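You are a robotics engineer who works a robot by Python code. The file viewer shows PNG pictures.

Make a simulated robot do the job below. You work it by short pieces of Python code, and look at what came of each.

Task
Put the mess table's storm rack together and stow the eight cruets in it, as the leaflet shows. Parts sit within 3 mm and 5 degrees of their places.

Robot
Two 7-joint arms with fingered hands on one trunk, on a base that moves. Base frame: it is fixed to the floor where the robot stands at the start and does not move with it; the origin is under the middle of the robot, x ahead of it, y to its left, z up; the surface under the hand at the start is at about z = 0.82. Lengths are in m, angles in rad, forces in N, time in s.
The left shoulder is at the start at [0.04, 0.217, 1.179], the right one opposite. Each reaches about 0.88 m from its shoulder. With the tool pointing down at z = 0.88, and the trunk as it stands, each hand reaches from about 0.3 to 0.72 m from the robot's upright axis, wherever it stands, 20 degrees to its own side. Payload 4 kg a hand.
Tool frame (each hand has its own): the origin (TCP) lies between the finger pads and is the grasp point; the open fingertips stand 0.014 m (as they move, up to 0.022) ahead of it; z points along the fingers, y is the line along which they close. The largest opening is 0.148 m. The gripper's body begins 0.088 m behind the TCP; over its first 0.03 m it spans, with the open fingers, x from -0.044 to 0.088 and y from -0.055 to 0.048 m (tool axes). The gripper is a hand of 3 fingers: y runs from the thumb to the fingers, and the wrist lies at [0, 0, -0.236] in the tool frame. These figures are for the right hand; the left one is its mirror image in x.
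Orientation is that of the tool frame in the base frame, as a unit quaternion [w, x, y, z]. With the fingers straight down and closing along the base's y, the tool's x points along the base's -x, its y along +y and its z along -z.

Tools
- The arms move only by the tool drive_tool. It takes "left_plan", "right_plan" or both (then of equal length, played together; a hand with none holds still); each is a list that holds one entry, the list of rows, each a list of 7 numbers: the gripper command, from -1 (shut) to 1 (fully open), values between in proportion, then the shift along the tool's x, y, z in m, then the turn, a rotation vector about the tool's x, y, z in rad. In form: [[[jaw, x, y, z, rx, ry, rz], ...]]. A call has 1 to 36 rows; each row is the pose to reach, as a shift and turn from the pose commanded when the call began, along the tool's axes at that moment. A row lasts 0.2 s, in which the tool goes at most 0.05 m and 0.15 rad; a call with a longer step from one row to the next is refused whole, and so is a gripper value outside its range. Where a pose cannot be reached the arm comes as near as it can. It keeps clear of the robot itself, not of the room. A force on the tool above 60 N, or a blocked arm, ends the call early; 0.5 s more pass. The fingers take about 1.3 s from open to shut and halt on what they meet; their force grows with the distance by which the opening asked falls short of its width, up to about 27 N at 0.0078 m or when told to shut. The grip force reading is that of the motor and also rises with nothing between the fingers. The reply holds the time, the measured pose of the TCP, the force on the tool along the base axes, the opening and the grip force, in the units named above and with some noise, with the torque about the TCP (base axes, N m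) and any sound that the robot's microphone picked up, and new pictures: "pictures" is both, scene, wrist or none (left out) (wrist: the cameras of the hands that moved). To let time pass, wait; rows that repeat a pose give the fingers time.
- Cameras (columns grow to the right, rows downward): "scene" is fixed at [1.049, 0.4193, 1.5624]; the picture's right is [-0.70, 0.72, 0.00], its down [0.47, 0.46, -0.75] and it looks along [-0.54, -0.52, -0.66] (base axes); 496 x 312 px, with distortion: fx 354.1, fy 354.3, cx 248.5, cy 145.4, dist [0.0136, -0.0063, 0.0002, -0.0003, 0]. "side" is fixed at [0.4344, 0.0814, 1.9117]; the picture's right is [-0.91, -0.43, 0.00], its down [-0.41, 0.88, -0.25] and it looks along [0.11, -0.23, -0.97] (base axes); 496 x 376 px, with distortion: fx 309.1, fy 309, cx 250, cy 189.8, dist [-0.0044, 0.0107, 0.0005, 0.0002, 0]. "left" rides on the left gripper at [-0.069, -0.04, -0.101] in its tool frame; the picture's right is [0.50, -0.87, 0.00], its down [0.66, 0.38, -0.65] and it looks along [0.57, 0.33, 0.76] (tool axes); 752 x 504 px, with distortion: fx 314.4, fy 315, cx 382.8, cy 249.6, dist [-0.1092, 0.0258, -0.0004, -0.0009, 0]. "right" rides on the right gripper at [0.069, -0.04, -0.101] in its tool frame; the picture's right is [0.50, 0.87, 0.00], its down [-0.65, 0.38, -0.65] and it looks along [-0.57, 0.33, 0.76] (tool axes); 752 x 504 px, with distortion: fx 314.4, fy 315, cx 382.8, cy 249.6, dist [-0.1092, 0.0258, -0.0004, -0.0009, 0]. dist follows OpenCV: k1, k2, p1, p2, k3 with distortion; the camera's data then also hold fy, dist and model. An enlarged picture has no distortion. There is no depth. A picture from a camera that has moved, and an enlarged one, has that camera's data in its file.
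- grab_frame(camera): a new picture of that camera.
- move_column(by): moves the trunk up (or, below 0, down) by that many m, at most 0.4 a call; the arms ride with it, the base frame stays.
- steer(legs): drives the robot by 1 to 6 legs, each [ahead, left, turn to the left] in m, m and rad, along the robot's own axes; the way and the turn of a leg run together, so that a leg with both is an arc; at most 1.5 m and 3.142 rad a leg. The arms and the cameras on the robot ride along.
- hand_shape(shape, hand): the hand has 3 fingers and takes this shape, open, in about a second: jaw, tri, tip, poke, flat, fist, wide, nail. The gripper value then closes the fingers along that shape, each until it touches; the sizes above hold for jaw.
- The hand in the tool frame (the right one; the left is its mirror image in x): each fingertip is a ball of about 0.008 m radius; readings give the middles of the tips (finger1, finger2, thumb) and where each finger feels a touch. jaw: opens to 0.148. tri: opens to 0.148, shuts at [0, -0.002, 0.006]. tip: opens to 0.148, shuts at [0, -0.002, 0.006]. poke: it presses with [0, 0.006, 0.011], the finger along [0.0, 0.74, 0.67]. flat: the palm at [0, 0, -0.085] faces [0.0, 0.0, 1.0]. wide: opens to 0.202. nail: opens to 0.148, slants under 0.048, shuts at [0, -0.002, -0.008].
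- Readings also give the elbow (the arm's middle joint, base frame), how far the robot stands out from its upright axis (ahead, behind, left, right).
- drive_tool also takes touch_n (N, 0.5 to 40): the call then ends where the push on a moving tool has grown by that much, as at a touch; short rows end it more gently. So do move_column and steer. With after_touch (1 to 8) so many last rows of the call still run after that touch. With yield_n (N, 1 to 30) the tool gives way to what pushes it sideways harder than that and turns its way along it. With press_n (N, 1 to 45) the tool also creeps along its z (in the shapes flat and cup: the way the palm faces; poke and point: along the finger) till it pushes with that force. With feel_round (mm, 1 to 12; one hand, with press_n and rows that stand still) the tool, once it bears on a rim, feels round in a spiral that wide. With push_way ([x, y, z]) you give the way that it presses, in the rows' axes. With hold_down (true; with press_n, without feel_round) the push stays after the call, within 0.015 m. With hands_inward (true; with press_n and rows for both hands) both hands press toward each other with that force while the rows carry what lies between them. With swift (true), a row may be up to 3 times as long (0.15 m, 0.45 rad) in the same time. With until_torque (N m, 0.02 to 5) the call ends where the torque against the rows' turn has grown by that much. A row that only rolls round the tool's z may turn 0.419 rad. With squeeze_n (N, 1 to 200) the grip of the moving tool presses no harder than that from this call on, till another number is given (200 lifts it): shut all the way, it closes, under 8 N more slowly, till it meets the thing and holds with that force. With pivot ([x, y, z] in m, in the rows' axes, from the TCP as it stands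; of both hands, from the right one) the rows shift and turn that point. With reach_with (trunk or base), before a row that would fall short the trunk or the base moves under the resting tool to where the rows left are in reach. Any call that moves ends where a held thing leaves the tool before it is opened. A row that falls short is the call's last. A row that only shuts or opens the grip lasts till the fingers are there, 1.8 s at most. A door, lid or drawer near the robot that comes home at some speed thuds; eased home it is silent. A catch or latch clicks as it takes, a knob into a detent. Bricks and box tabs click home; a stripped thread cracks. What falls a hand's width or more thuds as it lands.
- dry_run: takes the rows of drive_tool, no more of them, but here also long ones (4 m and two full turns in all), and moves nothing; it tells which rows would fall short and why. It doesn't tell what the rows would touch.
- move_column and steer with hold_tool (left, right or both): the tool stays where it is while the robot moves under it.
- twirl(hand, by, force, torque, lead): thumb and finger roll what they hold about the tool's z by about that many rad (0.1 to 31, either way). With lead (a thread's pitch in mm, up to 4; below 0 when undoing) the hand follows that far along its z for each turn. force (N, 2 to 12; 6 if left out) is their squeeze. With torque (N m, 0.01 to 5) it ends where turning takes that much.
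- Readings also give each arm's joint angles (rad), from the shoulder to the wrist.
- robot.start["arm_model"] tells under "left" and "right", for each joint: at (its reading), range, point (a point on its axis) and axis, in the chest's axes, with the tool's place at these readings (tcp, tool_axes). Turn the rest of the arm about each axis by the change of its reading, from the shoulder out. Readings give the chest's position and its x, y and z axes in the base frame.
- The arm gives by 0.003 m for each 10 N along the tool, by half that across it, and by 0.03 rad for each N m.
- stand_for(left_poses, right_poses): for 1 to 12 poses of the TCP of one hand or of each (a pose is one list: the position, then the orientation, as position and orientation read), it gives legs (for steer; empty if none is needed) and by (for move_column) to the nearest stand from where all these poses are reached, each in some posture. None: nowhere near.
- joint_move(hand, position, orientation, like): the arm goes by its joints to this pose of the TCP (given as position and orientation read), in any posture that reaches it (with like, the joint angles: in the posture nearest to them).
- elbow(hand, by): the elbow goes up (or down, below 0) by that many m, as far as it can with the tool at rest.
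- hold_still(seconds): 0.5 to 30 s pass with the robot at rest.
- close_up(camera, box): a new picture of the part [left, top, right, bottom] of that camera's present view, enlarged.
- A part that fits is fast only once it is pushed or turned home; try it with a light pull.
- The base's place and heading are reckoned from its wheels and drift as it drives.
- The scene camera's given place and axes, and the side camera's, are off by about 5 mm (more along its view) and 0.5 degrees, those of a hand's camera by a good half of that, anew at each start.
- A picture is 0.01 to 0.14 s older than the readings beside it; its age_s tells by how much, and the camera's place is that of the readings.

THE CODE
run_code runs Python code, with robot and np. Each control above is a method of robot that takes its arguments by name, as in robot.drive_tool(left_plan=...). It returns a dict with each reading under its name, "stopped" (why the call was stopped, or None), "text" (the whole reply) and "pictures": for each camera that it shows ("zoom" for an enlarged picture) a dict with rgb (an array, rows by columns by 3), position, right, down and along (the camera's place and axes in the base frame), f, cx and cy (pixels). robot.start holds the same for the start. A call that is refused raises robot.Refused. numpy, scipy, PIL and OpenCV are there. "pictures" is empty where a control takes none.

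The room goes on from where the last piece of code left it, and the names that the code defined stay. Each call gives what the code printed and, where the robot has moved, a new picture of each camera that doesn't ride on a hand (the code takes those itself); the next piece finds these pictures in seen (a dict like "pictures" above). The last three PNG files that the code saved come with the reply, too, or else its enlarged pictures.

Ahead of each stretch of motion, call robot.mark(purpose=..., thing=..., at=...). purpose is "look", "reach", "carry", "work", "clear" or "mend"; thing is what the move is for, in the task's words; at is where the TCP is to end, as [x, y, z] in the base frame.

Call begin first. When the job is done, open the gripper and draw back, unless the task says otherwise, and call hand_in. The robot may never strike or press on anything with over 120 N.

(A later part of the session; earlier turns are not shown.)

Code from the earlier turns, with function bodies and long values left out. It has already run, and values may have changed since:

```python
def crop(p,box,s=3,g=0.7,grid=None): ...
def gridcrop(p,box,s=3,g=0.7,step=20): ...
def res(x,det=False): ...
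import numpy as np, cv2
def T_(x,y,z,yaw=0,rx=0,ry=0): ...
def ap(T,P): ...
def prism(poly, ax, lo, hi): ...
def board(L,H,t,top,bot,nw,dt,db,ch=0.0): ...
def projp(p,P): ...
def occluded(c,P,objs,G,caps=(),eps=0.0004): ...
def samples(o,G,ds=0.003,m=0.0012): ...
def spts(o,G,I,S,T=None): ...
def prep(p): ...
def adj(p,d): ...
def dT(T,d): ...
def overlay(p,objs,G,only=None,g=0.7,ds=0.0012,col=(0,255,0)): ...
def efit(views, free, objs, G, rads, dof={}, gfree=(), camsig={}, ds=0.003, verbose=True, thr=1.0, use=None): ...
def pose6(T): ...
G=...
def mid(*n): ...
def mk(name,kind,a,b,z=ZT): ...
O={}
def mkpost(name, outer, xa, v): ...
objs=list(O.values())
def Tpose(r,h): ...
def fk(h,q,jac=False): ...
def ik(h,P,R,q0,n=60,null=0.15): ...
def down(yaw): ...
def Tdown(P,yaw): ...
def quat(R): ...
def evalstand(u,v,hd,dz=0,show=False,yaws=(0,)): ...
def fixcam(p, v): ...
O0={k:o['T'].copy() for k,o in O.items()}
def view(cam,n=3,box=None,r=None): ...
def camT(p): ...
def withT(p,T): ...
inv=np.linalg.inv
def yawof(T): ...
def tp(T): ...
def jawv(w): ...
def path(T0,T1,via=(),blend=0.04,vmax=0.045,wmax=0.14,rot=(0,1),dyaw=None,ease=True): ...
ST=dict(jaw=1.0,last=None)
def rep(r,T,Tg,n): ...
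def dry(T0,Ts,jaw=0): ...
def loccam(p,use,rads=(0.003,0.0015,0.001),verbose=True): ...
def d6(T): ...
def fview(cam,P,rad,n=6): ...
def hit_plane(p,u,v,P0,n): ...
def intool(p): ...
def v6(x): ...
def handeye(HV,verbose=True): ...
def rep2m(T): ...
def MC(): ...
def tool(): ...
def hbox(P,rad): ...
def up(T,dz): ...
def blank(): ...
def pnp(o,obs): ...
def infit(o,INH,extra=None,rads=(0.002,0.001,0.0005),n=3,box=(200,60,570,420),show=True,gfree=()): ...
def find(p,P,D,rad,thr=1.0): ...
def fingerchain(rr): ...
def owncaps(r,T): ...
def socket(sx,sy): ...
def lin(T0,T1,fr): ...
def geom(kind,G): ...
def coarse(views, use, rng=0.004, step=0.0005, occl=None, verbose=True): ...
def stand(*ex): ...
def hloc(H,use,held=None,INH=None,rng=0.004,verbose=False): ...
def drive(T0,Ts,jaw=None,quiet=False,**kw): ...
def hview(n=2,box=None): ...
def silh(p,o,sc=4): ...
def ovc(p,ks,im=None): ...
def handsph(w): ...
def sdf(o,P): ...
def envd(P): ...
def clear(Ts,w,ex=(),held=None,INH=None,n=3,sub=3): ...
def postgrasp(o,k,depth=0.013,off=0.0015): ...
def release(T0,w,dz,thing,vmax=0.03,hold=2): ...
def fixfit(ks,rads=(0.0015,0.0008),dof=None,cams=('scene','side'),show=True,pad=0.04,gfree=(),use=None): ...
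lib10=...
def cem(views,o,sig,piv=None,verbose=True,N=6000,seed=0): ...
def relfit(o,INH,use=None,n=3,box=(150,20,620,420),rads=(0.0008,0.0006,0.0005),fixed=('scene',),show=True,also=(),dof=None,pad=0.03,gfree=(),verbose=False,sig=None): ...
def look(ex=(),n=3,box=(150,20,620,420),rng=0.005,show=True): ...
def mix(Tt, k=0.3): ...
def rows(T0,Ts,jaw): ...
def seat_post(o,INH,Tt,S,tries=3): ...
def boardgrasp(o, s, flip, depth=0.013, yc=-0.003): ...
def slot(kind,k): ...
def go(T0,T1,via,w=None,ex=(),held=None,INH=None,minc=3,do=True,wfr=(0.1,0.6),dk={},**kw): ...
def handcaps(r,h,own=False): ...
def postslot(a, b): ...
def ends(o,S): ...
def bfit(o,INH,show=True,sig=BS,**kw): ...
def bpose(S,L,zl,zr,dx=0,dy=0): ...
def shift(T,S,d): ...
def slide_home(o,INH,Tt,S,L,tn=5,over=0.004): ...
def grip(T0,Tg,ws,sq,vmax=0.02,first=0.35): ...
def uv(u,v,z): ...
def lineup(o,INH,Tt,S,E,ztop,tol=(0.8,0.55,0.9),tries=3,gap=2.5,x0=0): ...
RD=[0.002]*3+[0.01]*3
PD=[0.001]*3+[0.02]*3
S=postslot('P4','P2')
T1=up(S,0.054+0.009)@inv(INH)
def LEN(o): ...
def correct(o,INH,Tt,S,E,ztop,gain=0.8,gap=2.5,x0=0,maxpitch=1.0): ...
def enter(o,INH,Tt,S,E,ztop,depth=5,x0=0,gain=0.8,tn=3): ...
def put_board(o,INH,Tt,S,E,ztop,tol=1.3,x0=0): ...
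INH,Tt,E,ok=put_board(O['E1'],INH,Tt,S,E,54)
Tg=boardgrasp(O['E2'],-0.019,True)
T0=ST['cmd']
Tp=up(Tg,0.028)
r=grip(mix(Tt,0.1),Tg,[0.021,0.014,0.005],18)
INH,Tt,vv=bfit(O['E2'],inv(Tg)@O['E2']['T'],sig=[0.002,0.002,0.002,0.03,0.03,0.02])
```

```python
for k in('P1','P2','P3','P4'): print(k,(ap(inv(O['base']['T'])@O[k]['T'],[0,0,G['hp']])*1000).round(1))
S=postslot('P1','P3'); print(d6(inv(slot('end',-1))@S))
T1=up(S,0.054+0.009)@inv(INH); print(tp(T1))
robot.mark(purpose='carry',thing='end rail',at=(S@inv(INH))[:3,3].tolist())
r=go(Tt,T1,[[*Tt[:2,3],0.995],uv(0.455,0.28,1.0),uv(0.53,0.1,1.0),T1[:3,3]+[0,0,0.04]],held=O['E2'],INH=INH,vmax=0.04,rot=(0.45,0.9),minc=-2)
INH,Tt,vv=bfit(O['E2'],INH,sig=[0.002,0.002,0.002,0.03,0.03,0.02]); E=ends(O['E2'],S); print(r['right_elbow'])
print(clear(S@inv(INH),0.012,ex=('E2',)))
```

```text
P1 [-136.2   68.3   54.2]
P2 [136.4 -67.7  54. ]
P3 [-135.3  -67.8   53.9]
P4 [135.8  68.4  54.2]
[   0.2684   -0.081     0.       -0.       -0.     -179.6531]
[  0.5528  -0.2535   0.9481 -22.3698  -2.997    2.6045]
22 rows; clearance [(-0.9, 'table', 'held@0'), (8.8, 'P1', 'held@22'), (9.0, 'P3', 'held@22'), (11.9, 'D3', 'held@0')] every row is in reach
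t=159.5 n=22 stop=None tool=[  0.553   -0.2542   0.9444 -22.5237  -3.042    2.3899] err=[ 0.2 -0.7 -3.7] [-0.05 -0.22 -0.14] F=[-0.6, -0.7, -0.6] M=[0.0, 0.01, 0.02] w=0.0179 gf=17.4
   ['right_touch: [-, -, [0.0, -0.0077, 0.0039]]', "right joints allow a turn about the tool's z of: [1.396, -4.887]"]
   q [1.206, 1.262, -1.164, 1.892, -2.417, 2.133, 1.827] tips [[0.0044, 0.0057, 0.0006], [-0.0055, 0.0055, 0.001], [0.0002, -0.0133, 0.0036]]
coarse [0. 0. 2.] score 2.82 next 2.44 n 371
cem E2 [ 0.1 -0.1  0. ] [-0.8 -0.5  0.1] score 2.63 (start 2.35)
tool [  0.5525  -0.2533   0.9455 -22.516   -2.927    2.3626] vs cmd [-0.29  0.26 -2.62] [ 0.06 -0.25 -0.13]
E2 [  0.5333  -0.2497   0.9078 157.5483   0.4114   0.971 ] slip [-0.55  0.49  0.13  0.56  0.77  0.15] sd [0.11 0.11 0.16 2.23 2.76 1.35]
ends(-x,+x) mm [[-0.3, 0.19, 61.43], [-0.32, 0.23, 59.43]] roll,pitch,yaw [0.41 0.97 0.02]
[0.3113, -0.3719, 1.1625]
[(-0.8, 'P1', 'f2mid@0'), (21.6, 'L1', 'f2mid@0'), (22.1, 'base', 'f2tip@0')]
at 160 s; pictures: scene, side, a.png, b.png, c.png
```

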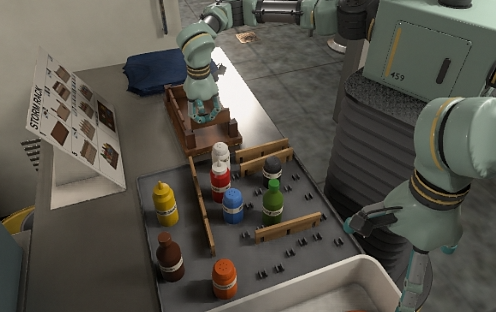

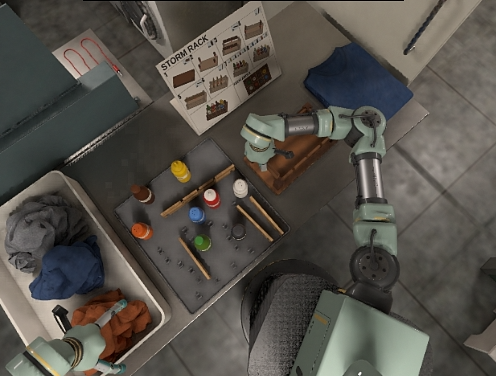

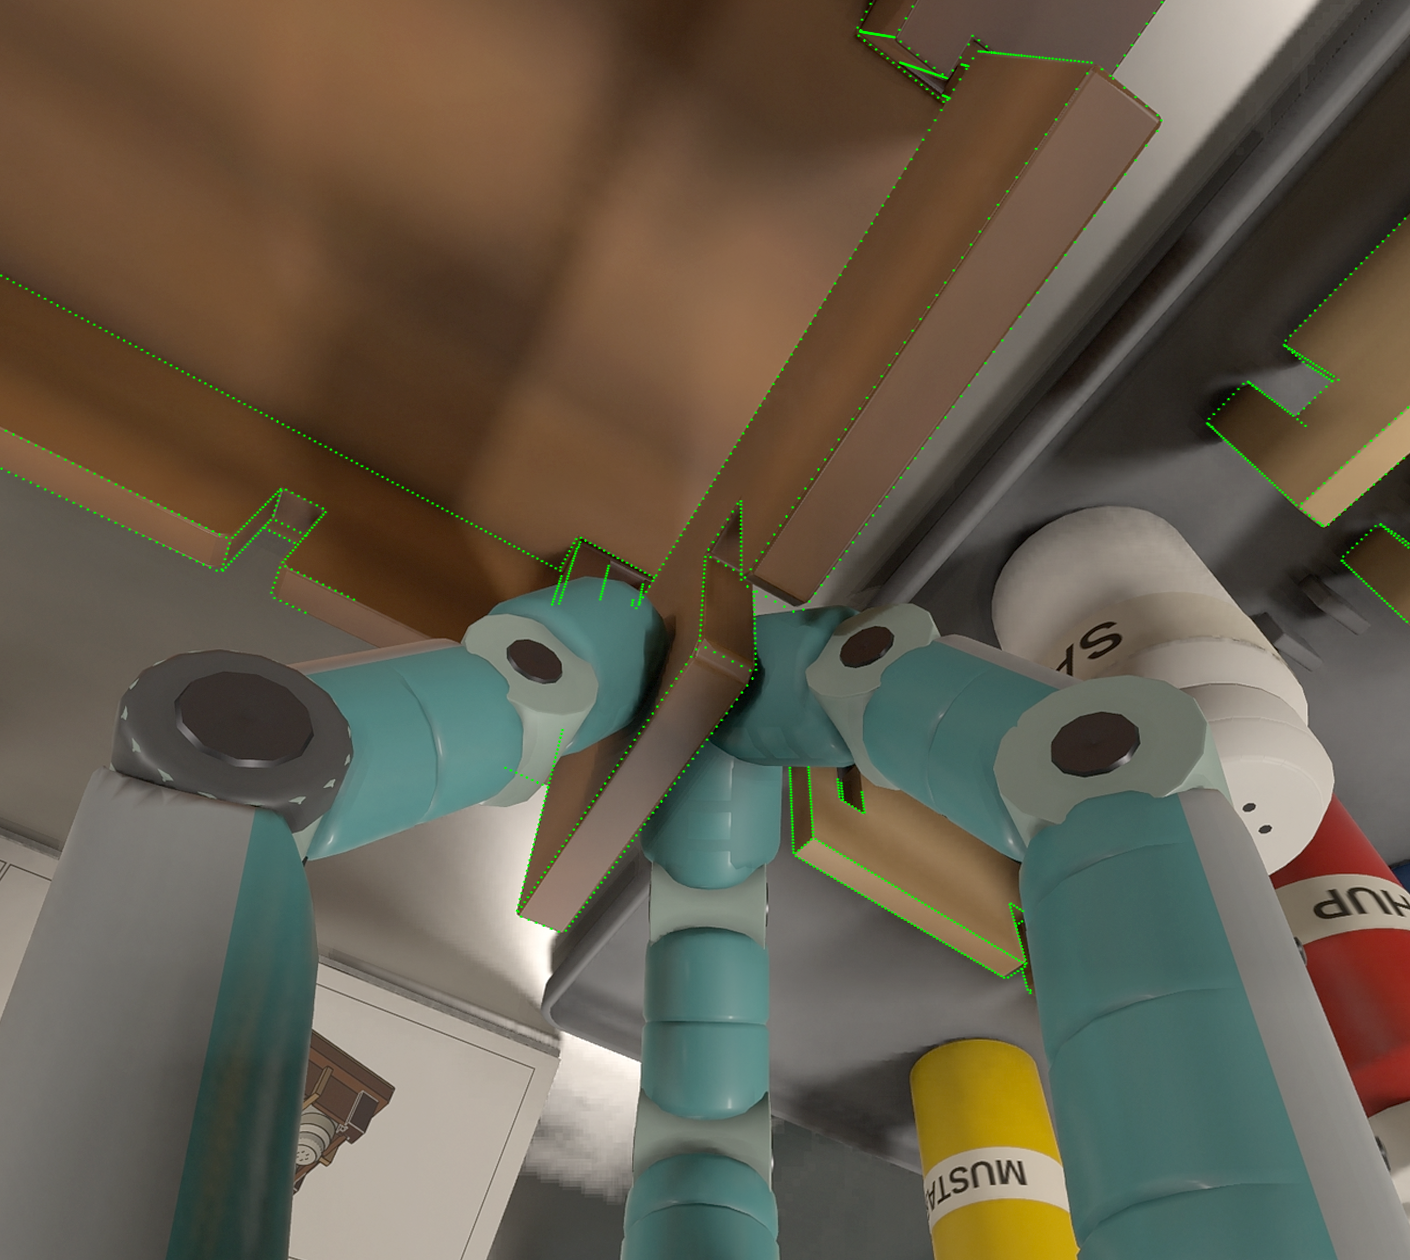

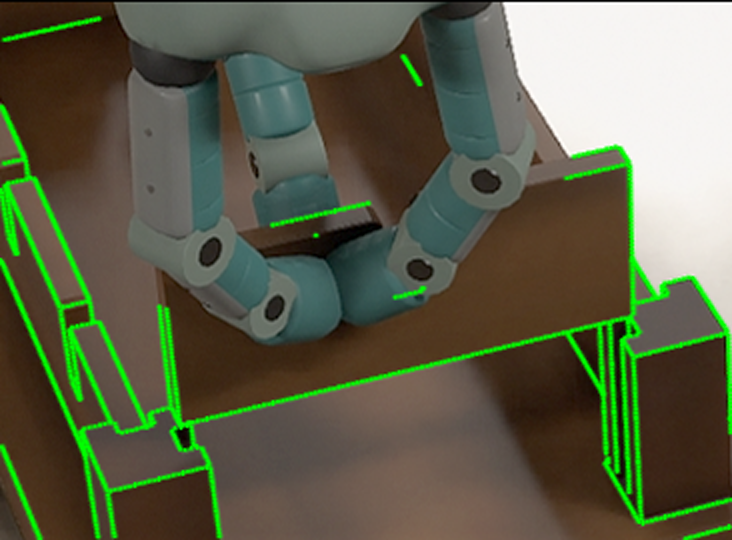

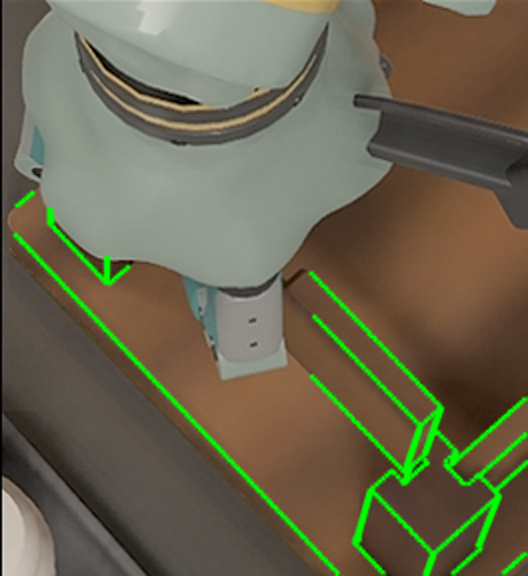

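```python
INH,Tt,E,ok=enter(O['E2'],INH,Tt,S,E,54,gain=0)
if ok: INH,Tt,E=slide_home(O['E2'],INH,Tt,S,G['Le'],tn=4,over=0.003)
else: bfit(O['E2'],INH)
print(ok)
for k in ('SP',):
    for s in (0.014,0.017,0.02,0.023,0.026):
        for yc in (-0.003,):
            T=boardgrasp(O[k],s,True); print(k,s,round(tp(T)[3]),clear([up(T,0.12),T],0.030,ex=(k,'table'),sub=12))
```

```text
t=161.7 n=5 stop=None tool=[  0.5515  -0.2549   0.932  -22.5396  -3.004    2.474 ] err=[-1.  -1.6 -1. ] [-0.08  0.11 -0.03] F=[-0.2, 0.2, 0.4] M=[0.0, -0.02, 0.0] w=0.0179 gf=17.9
   ['right_touch: [-, -, [0.0001, -0.0079, 0.0047]]', "right joints allow a turn about the tool's z of: [1.396, -5.061]"]
   q [1.171, 1.264, -1.159, 1.894, -2.414, 2.096, 1.848] tips [[0.0044, 0.0057, 0.0006], [-0.0055, 0.0055, 0.001], [0.0002, -0.0133, 0.0036]]
coarse [ 1.   0.5 -1. ] score 2.99 next 2.69 n 361
cem E2 [ 0.2 -0.  -0.2] [ 0.  -0.  -0.1] score 2.64 (start 2.58)
tool [  0.5512  -0.2539   0.9341 -22.5898  -3.0013   2.3881] vs cmd [-1.33 -0.61  1.02] [-0.08  0.02 -0.07]
E2 [  0.5322  -0.2502   0.8961 157.3331   0.4591   1.143 ] slip [-0.2  -0.13 -0.31 -0.03  0.16 -0.14] sd [0.12 0.12 0.17 2.34 2.82 1.38]
ends(-x,+x) mm [[0.5, 1.39, 49.89], [0.47, 0.98, 47.53]] roll,pitch,yaw [ 0.46  1.14 -0.2 ]
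t=164.7 n=12 stop=stopped in row 12 (right hand): the force on the tool changed by as much as was asked; the commanded pose now lies on the row's line, as far along as the tool got tool=[  0.5535  -0.2522   0.8839 -22.0411  -2.068    3.4114] err=[0.8 1.3 1.9] [0.1  0.16 0.27] F=[-1.0, -0.3, 0.6] M=[0.03, -0.01, 0.0] w=0.0179 gf=17.7
   ['right_touch: [-, -, [-0.0005, -0.0078, 0.0041]]', "right joints allow a turn about the tool's z of: [1.396, -5.061]", "stopped in row 12 (right hand): the force on the tool changed by as much as was asked; the commanded pose now lies on the row's line, as far along as the tool got"]
   q [1.052, 1.236, -1.155, 1.841, -2.395, 1.962, 1.887] tips [[0.0044, 0.0057, 0.0006], [-0.0055, 0.0055, 0.001], [0.0002, -0.0133, 0.0036]]
coarse [ 1.   0.  -1.5] score 3.03 next 2.62 n 336
cem E2 [ 0.2  0.  -0.1] [-0.1 -0.1 -0.1] score 2.61 (start 2.54)
tool [  0.5528  -0.2526   0.8854 -21.8995  -1.9012   3.5431] vs cmd [-0.77 -0.38  1.43] [0.18 0.14 0.13]
E2 [  0.533   -0.2486   0.848  157.5361  -0.0487  -0.0862] slip [-0.14  0.13  0.18  0.09  0.3  -0.39] sd [0.2  0.11 0.15 2.41 3.07 1.47]
ends(-x,+x) mm [[0.37, -0.68, 0.58], [0.37, -0.66, 0.76]] roll,pitch,yaw [-0.05 -0.09  0.01]
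True
SP 0.014 61 [(7.7, 'must', 'thprox@1'), (10.3, 'ketch', 'f1mid@1'), (14.4, 'sugar', 'f2prox@1')]
SP 0.017 61 [(9.6, 'must', 'thprox@1'), (10.3, 'ketch', 'palm@1'), (15.8, 'sugar', 'f2prox@1')]
SP 0.02 61 [(10.0, 'ketch', 'palm@1'), (11.5, 'must', 'thprox@1'), (17.4, 'sugar', 'f2prox@1')]
SP 0.023 61 [(9.9, 'ketch', 'palm@1'), (13.6, 'must', 'thprox@1'), (19.0, 'sugar', 'f2prox@1')]
SP 0.026 61 [(10.2, 'ketch', 'palm@1'), (15.7, 'must', 'thprox@1'), (20.8, 'sugar', 'f2prox@1')]
at 165 s; pictures: scene, side, a.png, b.png, c.png
```

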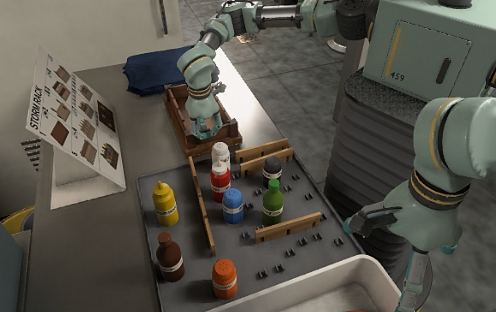

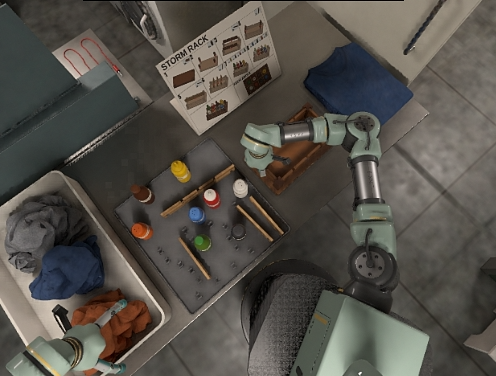

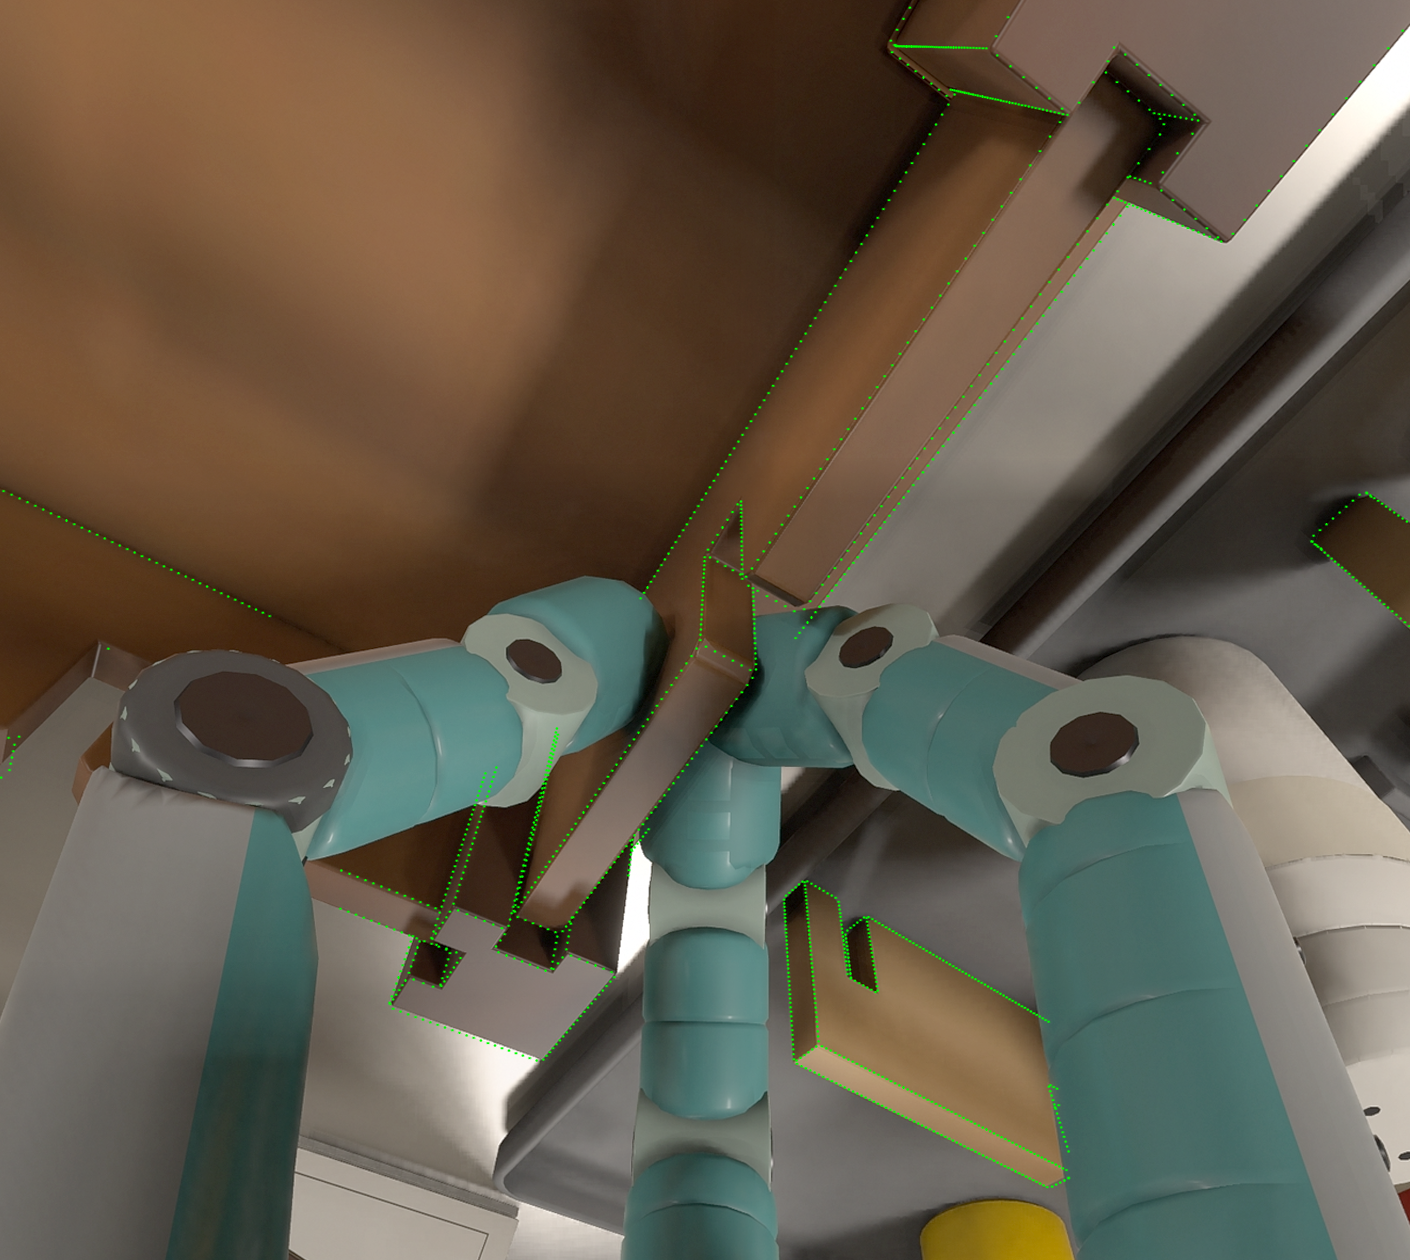

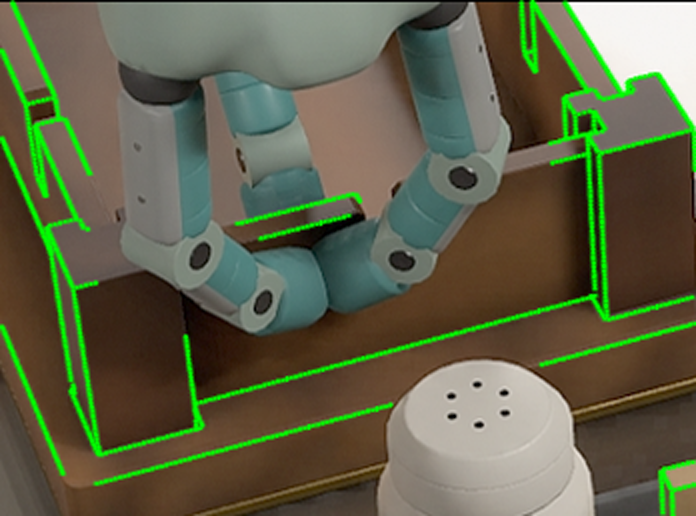

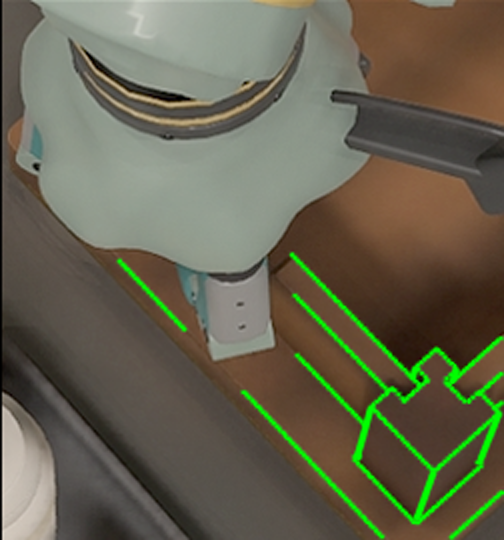

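```python
def release(T0,w,dz,thing,vmax=0.03,hold=2,side=(0,0,0)):
    T1=up(T0,dz); T1[:3,3]+=side; robot.mark(purpose='clear',thing=thing,at=T1[:3,3].tolist())
    Ts=[T0]*hold+path(T0,T1,via=([T0[:3,3]+side+[0,0,0.008]] if np.any(side) else []),vmax=vmax); w0=max(0,(ST['jaw']+1)*0.074)
    J=[jawv(w0+(w-w0)*(i+1)/hold) for i in range(hold)]+[jawv(w)]*(len(Ts)-hold)
    return drive(T0,Ts,J,quiet=True,squeeze_n=200)
r=release(Tt,0.026,0.04,'end rail',side=Tt[:3,0]*0.006)
Tg=boardgrasp(O['SP'],0.019,True); T0=ST['cmd']; Tp=up(Tg,0.030)
robot.mark(purpose='reach',thing='middle bar',at=Tg[:3,3].tolist())
r=go(T0,Tp,[[*T0[:2,3],0.985],uv(0.68,0.1,1.0),[*Tg[:2,3],1.0]],w=0.030,rot=(0.03,0.6),blend=0.04); print(r['right_elbow'])
Tt,h=look(); print(tp(Tt),tp(tool()))
```

```text
17 rows; clearance [(11.0, 'SP', 'f1tip@17'), (13.3, 'ketch', 'f1tip@16'), (16.2, 'E2', 'f2tip@0'), (16.8, 'must', 'thprox@17')] every row is in reach
t=171.1 n=17 stop=None tool=[ 0.7057 -0.0995  0.8949 61.1633 -0.2405 -0.0674] err=[ 2.7  0.  -1.3] [-0.24 -0.07 -0.19] F=[0.4, 0.6, 0.4] M=[0.05, -0.03, -0.02] w=0.0306 gf=0.0
   ["right joints allow a turn about the tool's z of: [2.618, -3.665]"]
   q [1.34, 0.728, -1.386, 1.436, -2.37, 1.918, 0.574] tips [[0.0201, 0.0116, 0.0059], [-0.0194, 0.0112, 0.0057], [0.0002, -0.0229, 0.0057]]
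[0.4657, -0.2537, 1.1369]
coarse [-1.5  1.  -0.5] score 3.10 next 3.02 n 316
tool [ 0.7043 -0.1003  0.8966 61.1262 -0.1509 -0.0084] vs cmd [ 1.3 -0.8  0.4]
[ 0.7043 -0.1003  0.8966 61.1262 -0.1509 -0.0084] [ 0.7057 -0.0995  0.8949 61.1633 -0.2405 -0.0674]
at 171 s; pictures: scene, side, a.png
```

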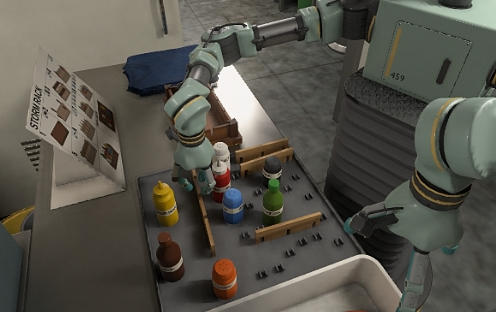

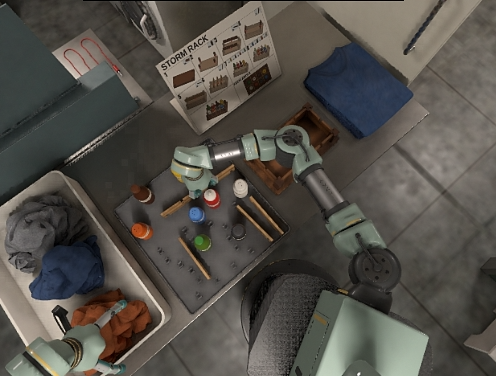

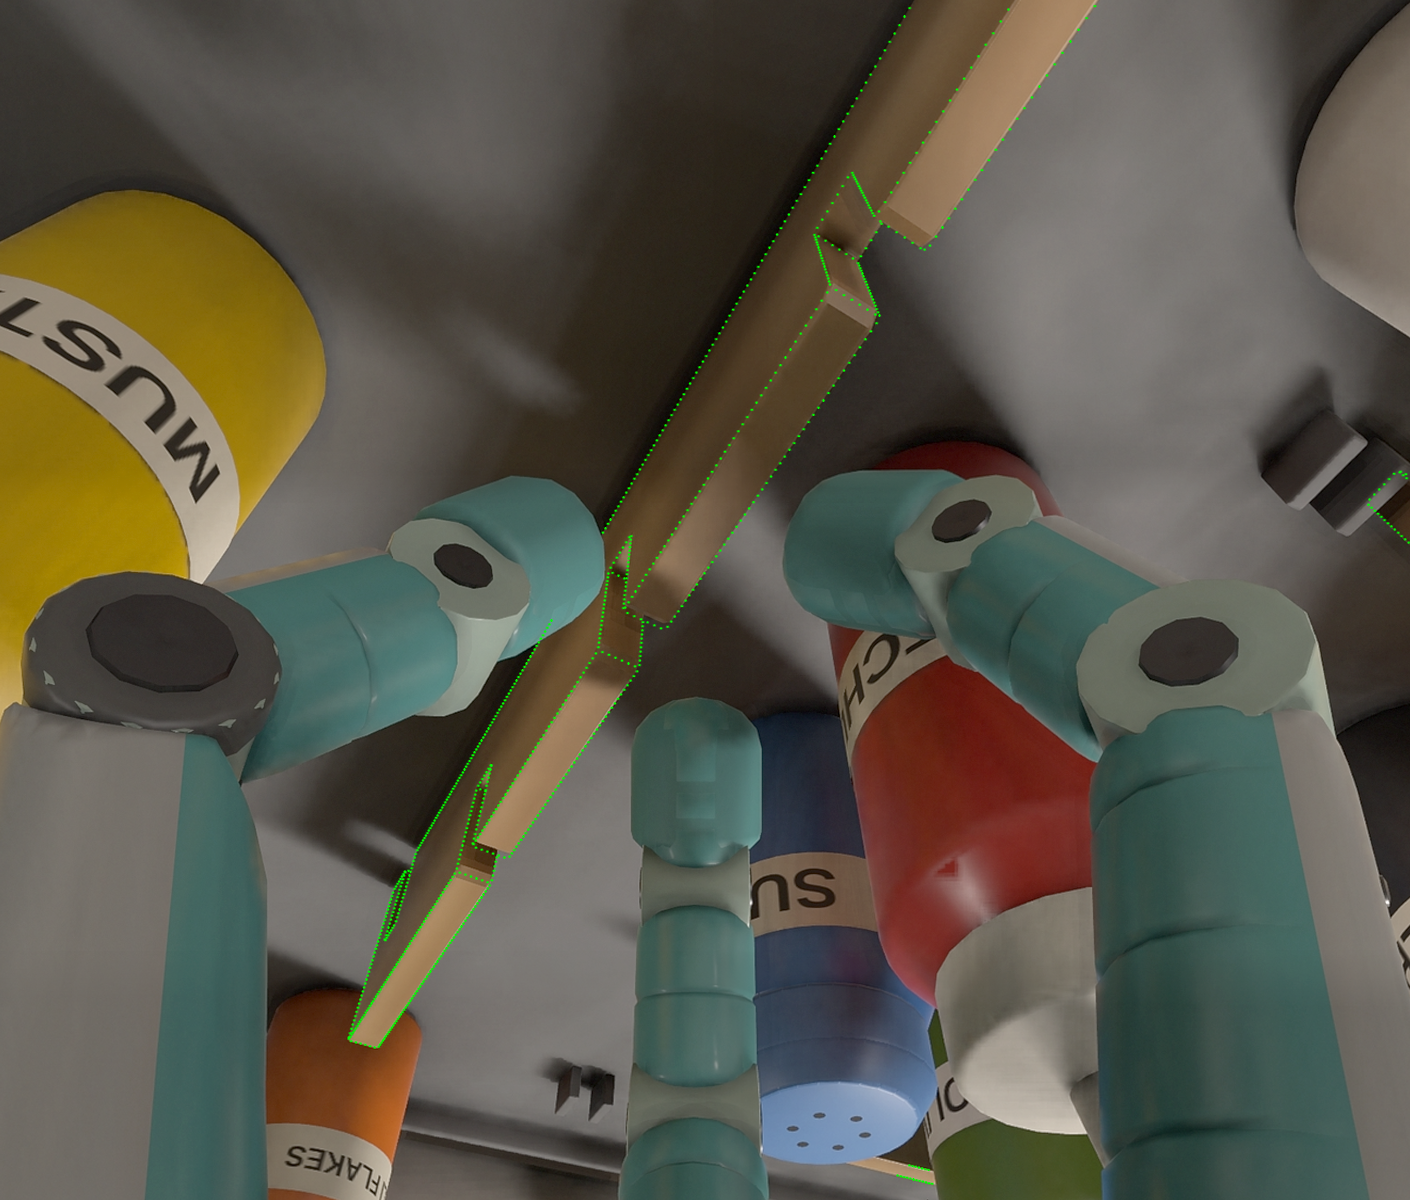

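```python
Tg=boardgrasp(O['SP'],0.019,True,depth=0.012,yc=-0.0025)
r=grip(mix(Tt,0.5),Tg,[0.021,0.014,0.004],24)
INH,Tt,vv=bfit(O['SP'],inv(Tg)@O['SP']['T'],sig=[0.002,0.002,0.002,0.03,0.03,0.015]); print(INH,r['right_elbow'])
```

```text
t=173.6 n=7 stop=None tool=[ 0.7053 -0.1008  0.8654 61.1542 -0.2289 -0.2053] err=[ 1.8 -1.1 -1.8] [-0.23 -0.21 -0.2 ] F=[-0.5, 0.3, -0.5] M=[0.02, 0.01, 0.02] w=0.0196 gf=23.4
   ['right_mean force: [-0.06, 0.05, -0.12]', 'right_touch: [-, -, [-0.0002, -0.0098, 0.0028]]', "right joints allow a turn about the tool's z of: [2.618, -3.665]"]
   q [1.283, 0.719, -1.381, 1.412, -2.381, 1.855, 0.59] tips [[0.0044, 0.0045, 0.0008], [-0.0059, 0.005, 0.0013], [-0.0002, -0.0127, 0.0028]]
coarse [-4. -4. -4.] score 0.00 next 0.00 n 0
Traceback (most recent call last):
  File "code67", line 4, in <module>
    INH,Tt,vv=bfit(O['SP'],inv(Tg)@O['SP']['T'],sig=[0.002,0.002,0.002,0.03,0.03,0.015]); print(INH,r['right_elbow'])
              ~~~~^^^^^^^^^^^^^^^^^^^^^^^^^^^^^^^^^^^^^^^^^^^^^^^^^^^^^^^^^^^^^^^^^^^^^^
  File "code49", line 6, in bfit
    def bfit(o,INH,show=True,sig=BS,**kw): return relfit(o,INH,sig=sig,fixed=('scene','side'),box=(150,0,620,420),show=show,**kw)
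                                                  ~~~~~~^^^^^^^^^^^^^^^^^^^^^^^^^^^^^^^^^^^^^^^^^^^^^^^^^^^^^^^^^^^^^^^^^^^^^^^^^
ValueError: need at least one array to concatenate
at 174 s; pictures: scene, side, 1197_zoom.png, 1198_zoom.png, 1199_zoom.png
```

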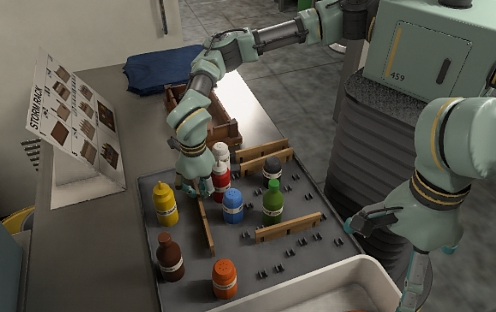

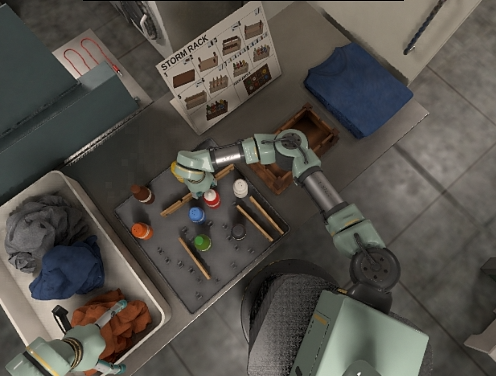

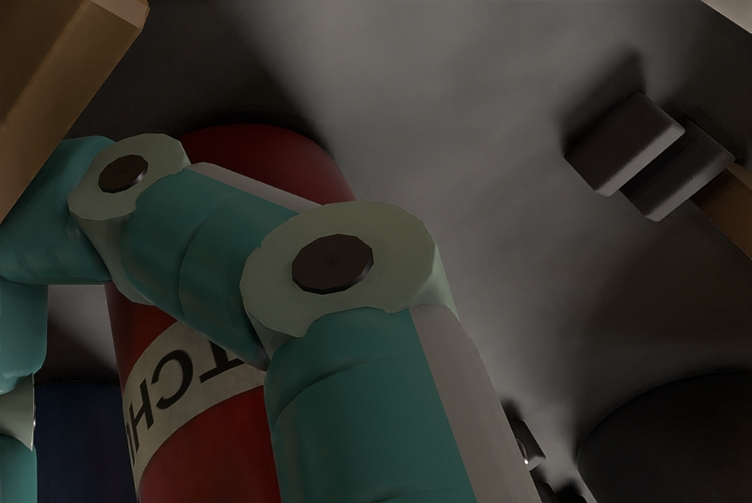

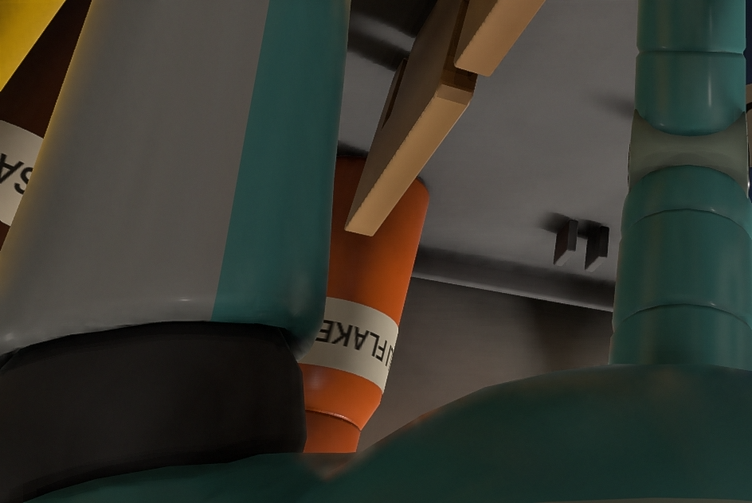

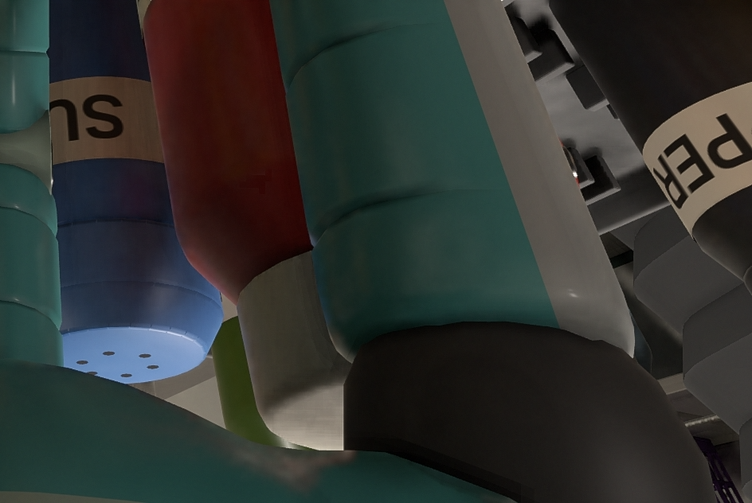

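```python
def nvis(p,use):
    n=0; H,W=p['rgb'].shape[:2]
    for o in use:
        P,_=spts(o,G,*samples(o,G,0.003)); uv_=projp(p,P); v=(uv_[:,0]>5)&(uv_[:,0]<W-5)&(uv_[:,1]>5)&(uv_[:,1]<H-5)&((P-p['position'])@p['along']>0.02)
        if v.sum(): n+=(~occluded(p['position'],P[v],objs,G,p.get('caps',()))).sum()
    return n
_hloc=hloc
def hloc(H,use,held=None,INH=None,rng=0.004,verbose=False):
    if held is not None: held['T']=H['tool']@INH
    if nvis(H,use)<50:
        Tt=lin(H['tool'],tool(),[0.4])[0]; h=withT(H,Tt@MC()); h['caps']=owncaps(ST['last'],Tt); print('no reference in view')
        if held is not None: held['T']=Tt@INH
        return h,Tt
    return _hloc(H,use,held,INH,rng,verbose)
INH,Tt,vv=bfit(O['SP'],inv(Tg)@O0['SP'],sig=[0.002,0.002,0.002,0.04,0.04,0.015]); print(INH,r['right_elbow'])
```

```text
no reference in view
cem SP [ 1.8 -1.1  2. ] [0.8 0.8 0.6] score 2.72 (start 2.03)
tool [ 0.7043 -0.1012  0.8648 61.1835 -0.1541 -0.0946] vs cmd [ 0.87 -1.48 -2.44] [-0.15 -0.09 -0.17]
SP [   0.7172   -0.0856    0.8252 -118.1423   -0.5831    0.204 ] slip [-1.14  1.16  1.7  -0.74  0.29  0.67] sd [0.23 0.21 0.57 2.63 2.02 0.66]
[[ 0.9999 -0.0118  0.005  -0.02  ]
 [-0.0118 -0.9998 -0.013  -0.0036]
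 [ 0.0052  0.0129 -0.9999  0.0395]
 [ 0.      0.      0.      1.    ]] [0.4645, -0.2521, 1.1193]
at 174 s; pictures: a.png, b.png, c.png
```

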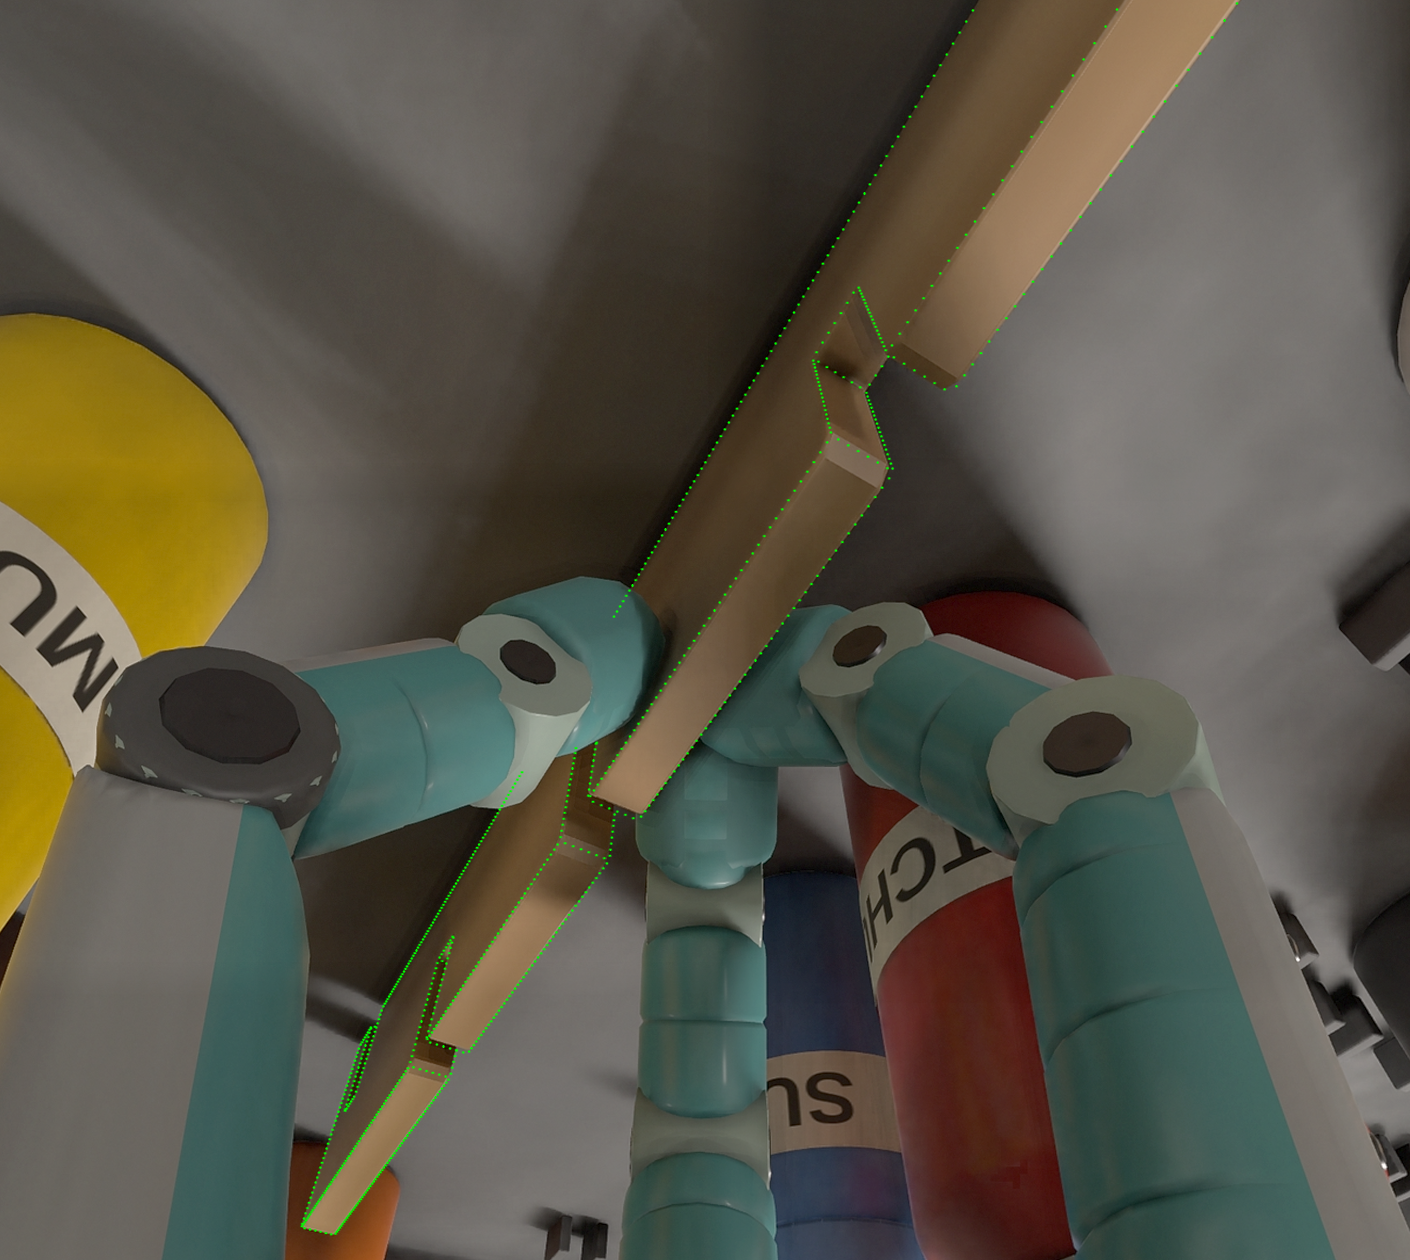

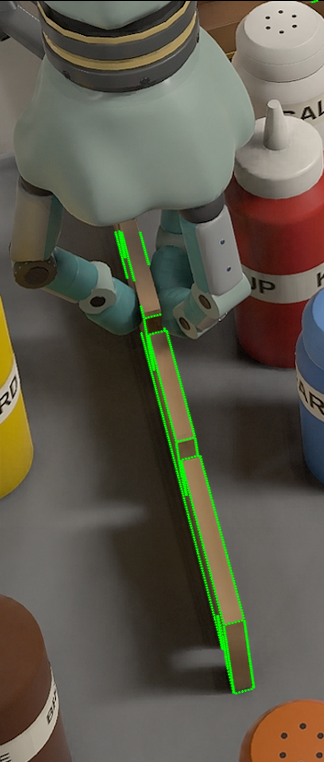

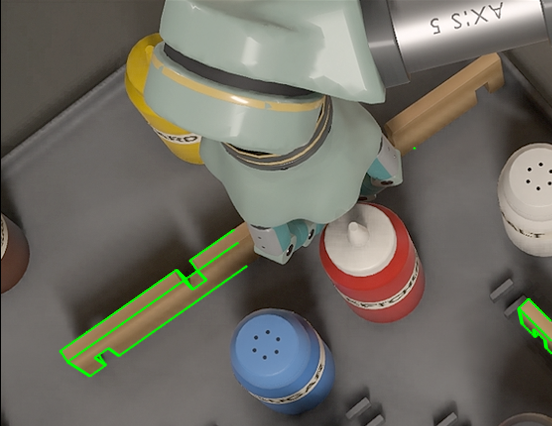

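```python
def notchslot(a,b,xa=0,xb=0):
    A=ap(O[a]['T'],[xa,0,G['H']*0.75]); B=ap(O[b]['T'],[xb,0,G['H']*0.75]); c=(A+B)/2; d=B-A
    return T_(c[0],c[1],O['base']['T'][2,3]+0.0005,np.arctan2(d[1],d[0]))
S=notchslot('E2','E1'); print(d6(inv(slot('spine',0))@S))
T1=up(S,0.047+0.012)@inv(INH); print(tp(T1))
robot.mark(purpose='carry',thing='middle bar',at=(S@inv(INH))[:3,3].tolist())
r=go(Tt,T1,[Tt[:3,3]+[0.003,-0.001,0.125],uv(0.665,0.0,0.99),T1[:3,3]+[0,0,0.035]],held=O['SP'],INH=INH,vmax=0.035,rot=(0.3,0.8),minc=-3)
RK=dict(E1=RD,E2=RD,L1=RD,L2=RD,P1=PD,P2=PD,P3=PD,P4=PD)
INH,Tt,vv=bfit(O['SP'],INH,sig=[0.002,0.002,0.002,0.03,0.03,0.015],also=[O['E1'],O['E2']],dof=dict(E1=[0.001]*3+[0.005]*3,E2=[0.001]*3+[0.005]*3))
S=notchslot('E2','E1'); print(d6(inv(slot('spine',0))@S)); E=ends(O['SP'],S); print(r['right_elbow'])
```

```text
[0.195  0.1898 0.5    0.     0.     0.1004]
[ 0.4687 -0.3912  0.9464 66.6083 -0.5578 -0.5678]
17 rows; clearance [(-2.3, 'table', 'held@0'), (11.5, 'ketch', 'palm@0'), (12.3, 'E1', 'held@17'), (12.5, 'E2', 'held@17')] every row is in reach
t=177.4 n=17 stop=None tool=[ 0.4683 -0.3913  0.9465 66.4962 -0.5953 -0.426 ] err=[-0.3 -0.1  0.1] [-0.04  0.14 -0.11] F=[0.3, 0.8, -0.6] M=[-0.01, 0.0, 0.01] w=0.0191 gf=24.2
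   ['right_touch: [-, -, [0.0002, -0.0093, 0.0027]]', "right joints allow a turn about the tool's z of: [2.967, -2.967]"]
   q [1.454, 1.642, -1.51, 1.794, -2.159, 1.819, -0.01] tips [[0.0044, 0.0045, 0.0008], [-0.0051, 0.005, 0.0011], [-0.0002, -0.0127, 0.0028]]
coarse [ 0.  -0.5 -0.5] score 3.26 next 2.76 n 630
cem SP [ 0.2  0.3 -0.2] [-1.4  0.6 -0. ] score 2.74 (start 2.25)
tool [ 0.4689 -0.3908  0.947  66.5508 -0.5238 -0.4777] vs cmd [0.22 0.33 0.57] [ 0.03  0.09 -0.06]
SP [   0.4805   -0.3751    0.907  -112.8492   -0.0033   -1.5231] slip [ 0.73  0.29 -0.46  0.09 -1.52 -0.07] sd [0.07 0.13 0.18 1.58 1.37 0.5 ]
[0.0623 0.0984 0.5    0.     0.     0.1279]
ends(-x,+x) mm [[0.53, 0.83, 55.07], [0.42, -0.01, 63.13]] roll,pitch,yaw [-0.01 -1.52 -0.16]
[0.184, -0.3987, 1.2003]
at 177 s; pictures: scene, side, a.png, b.png, c.png
```

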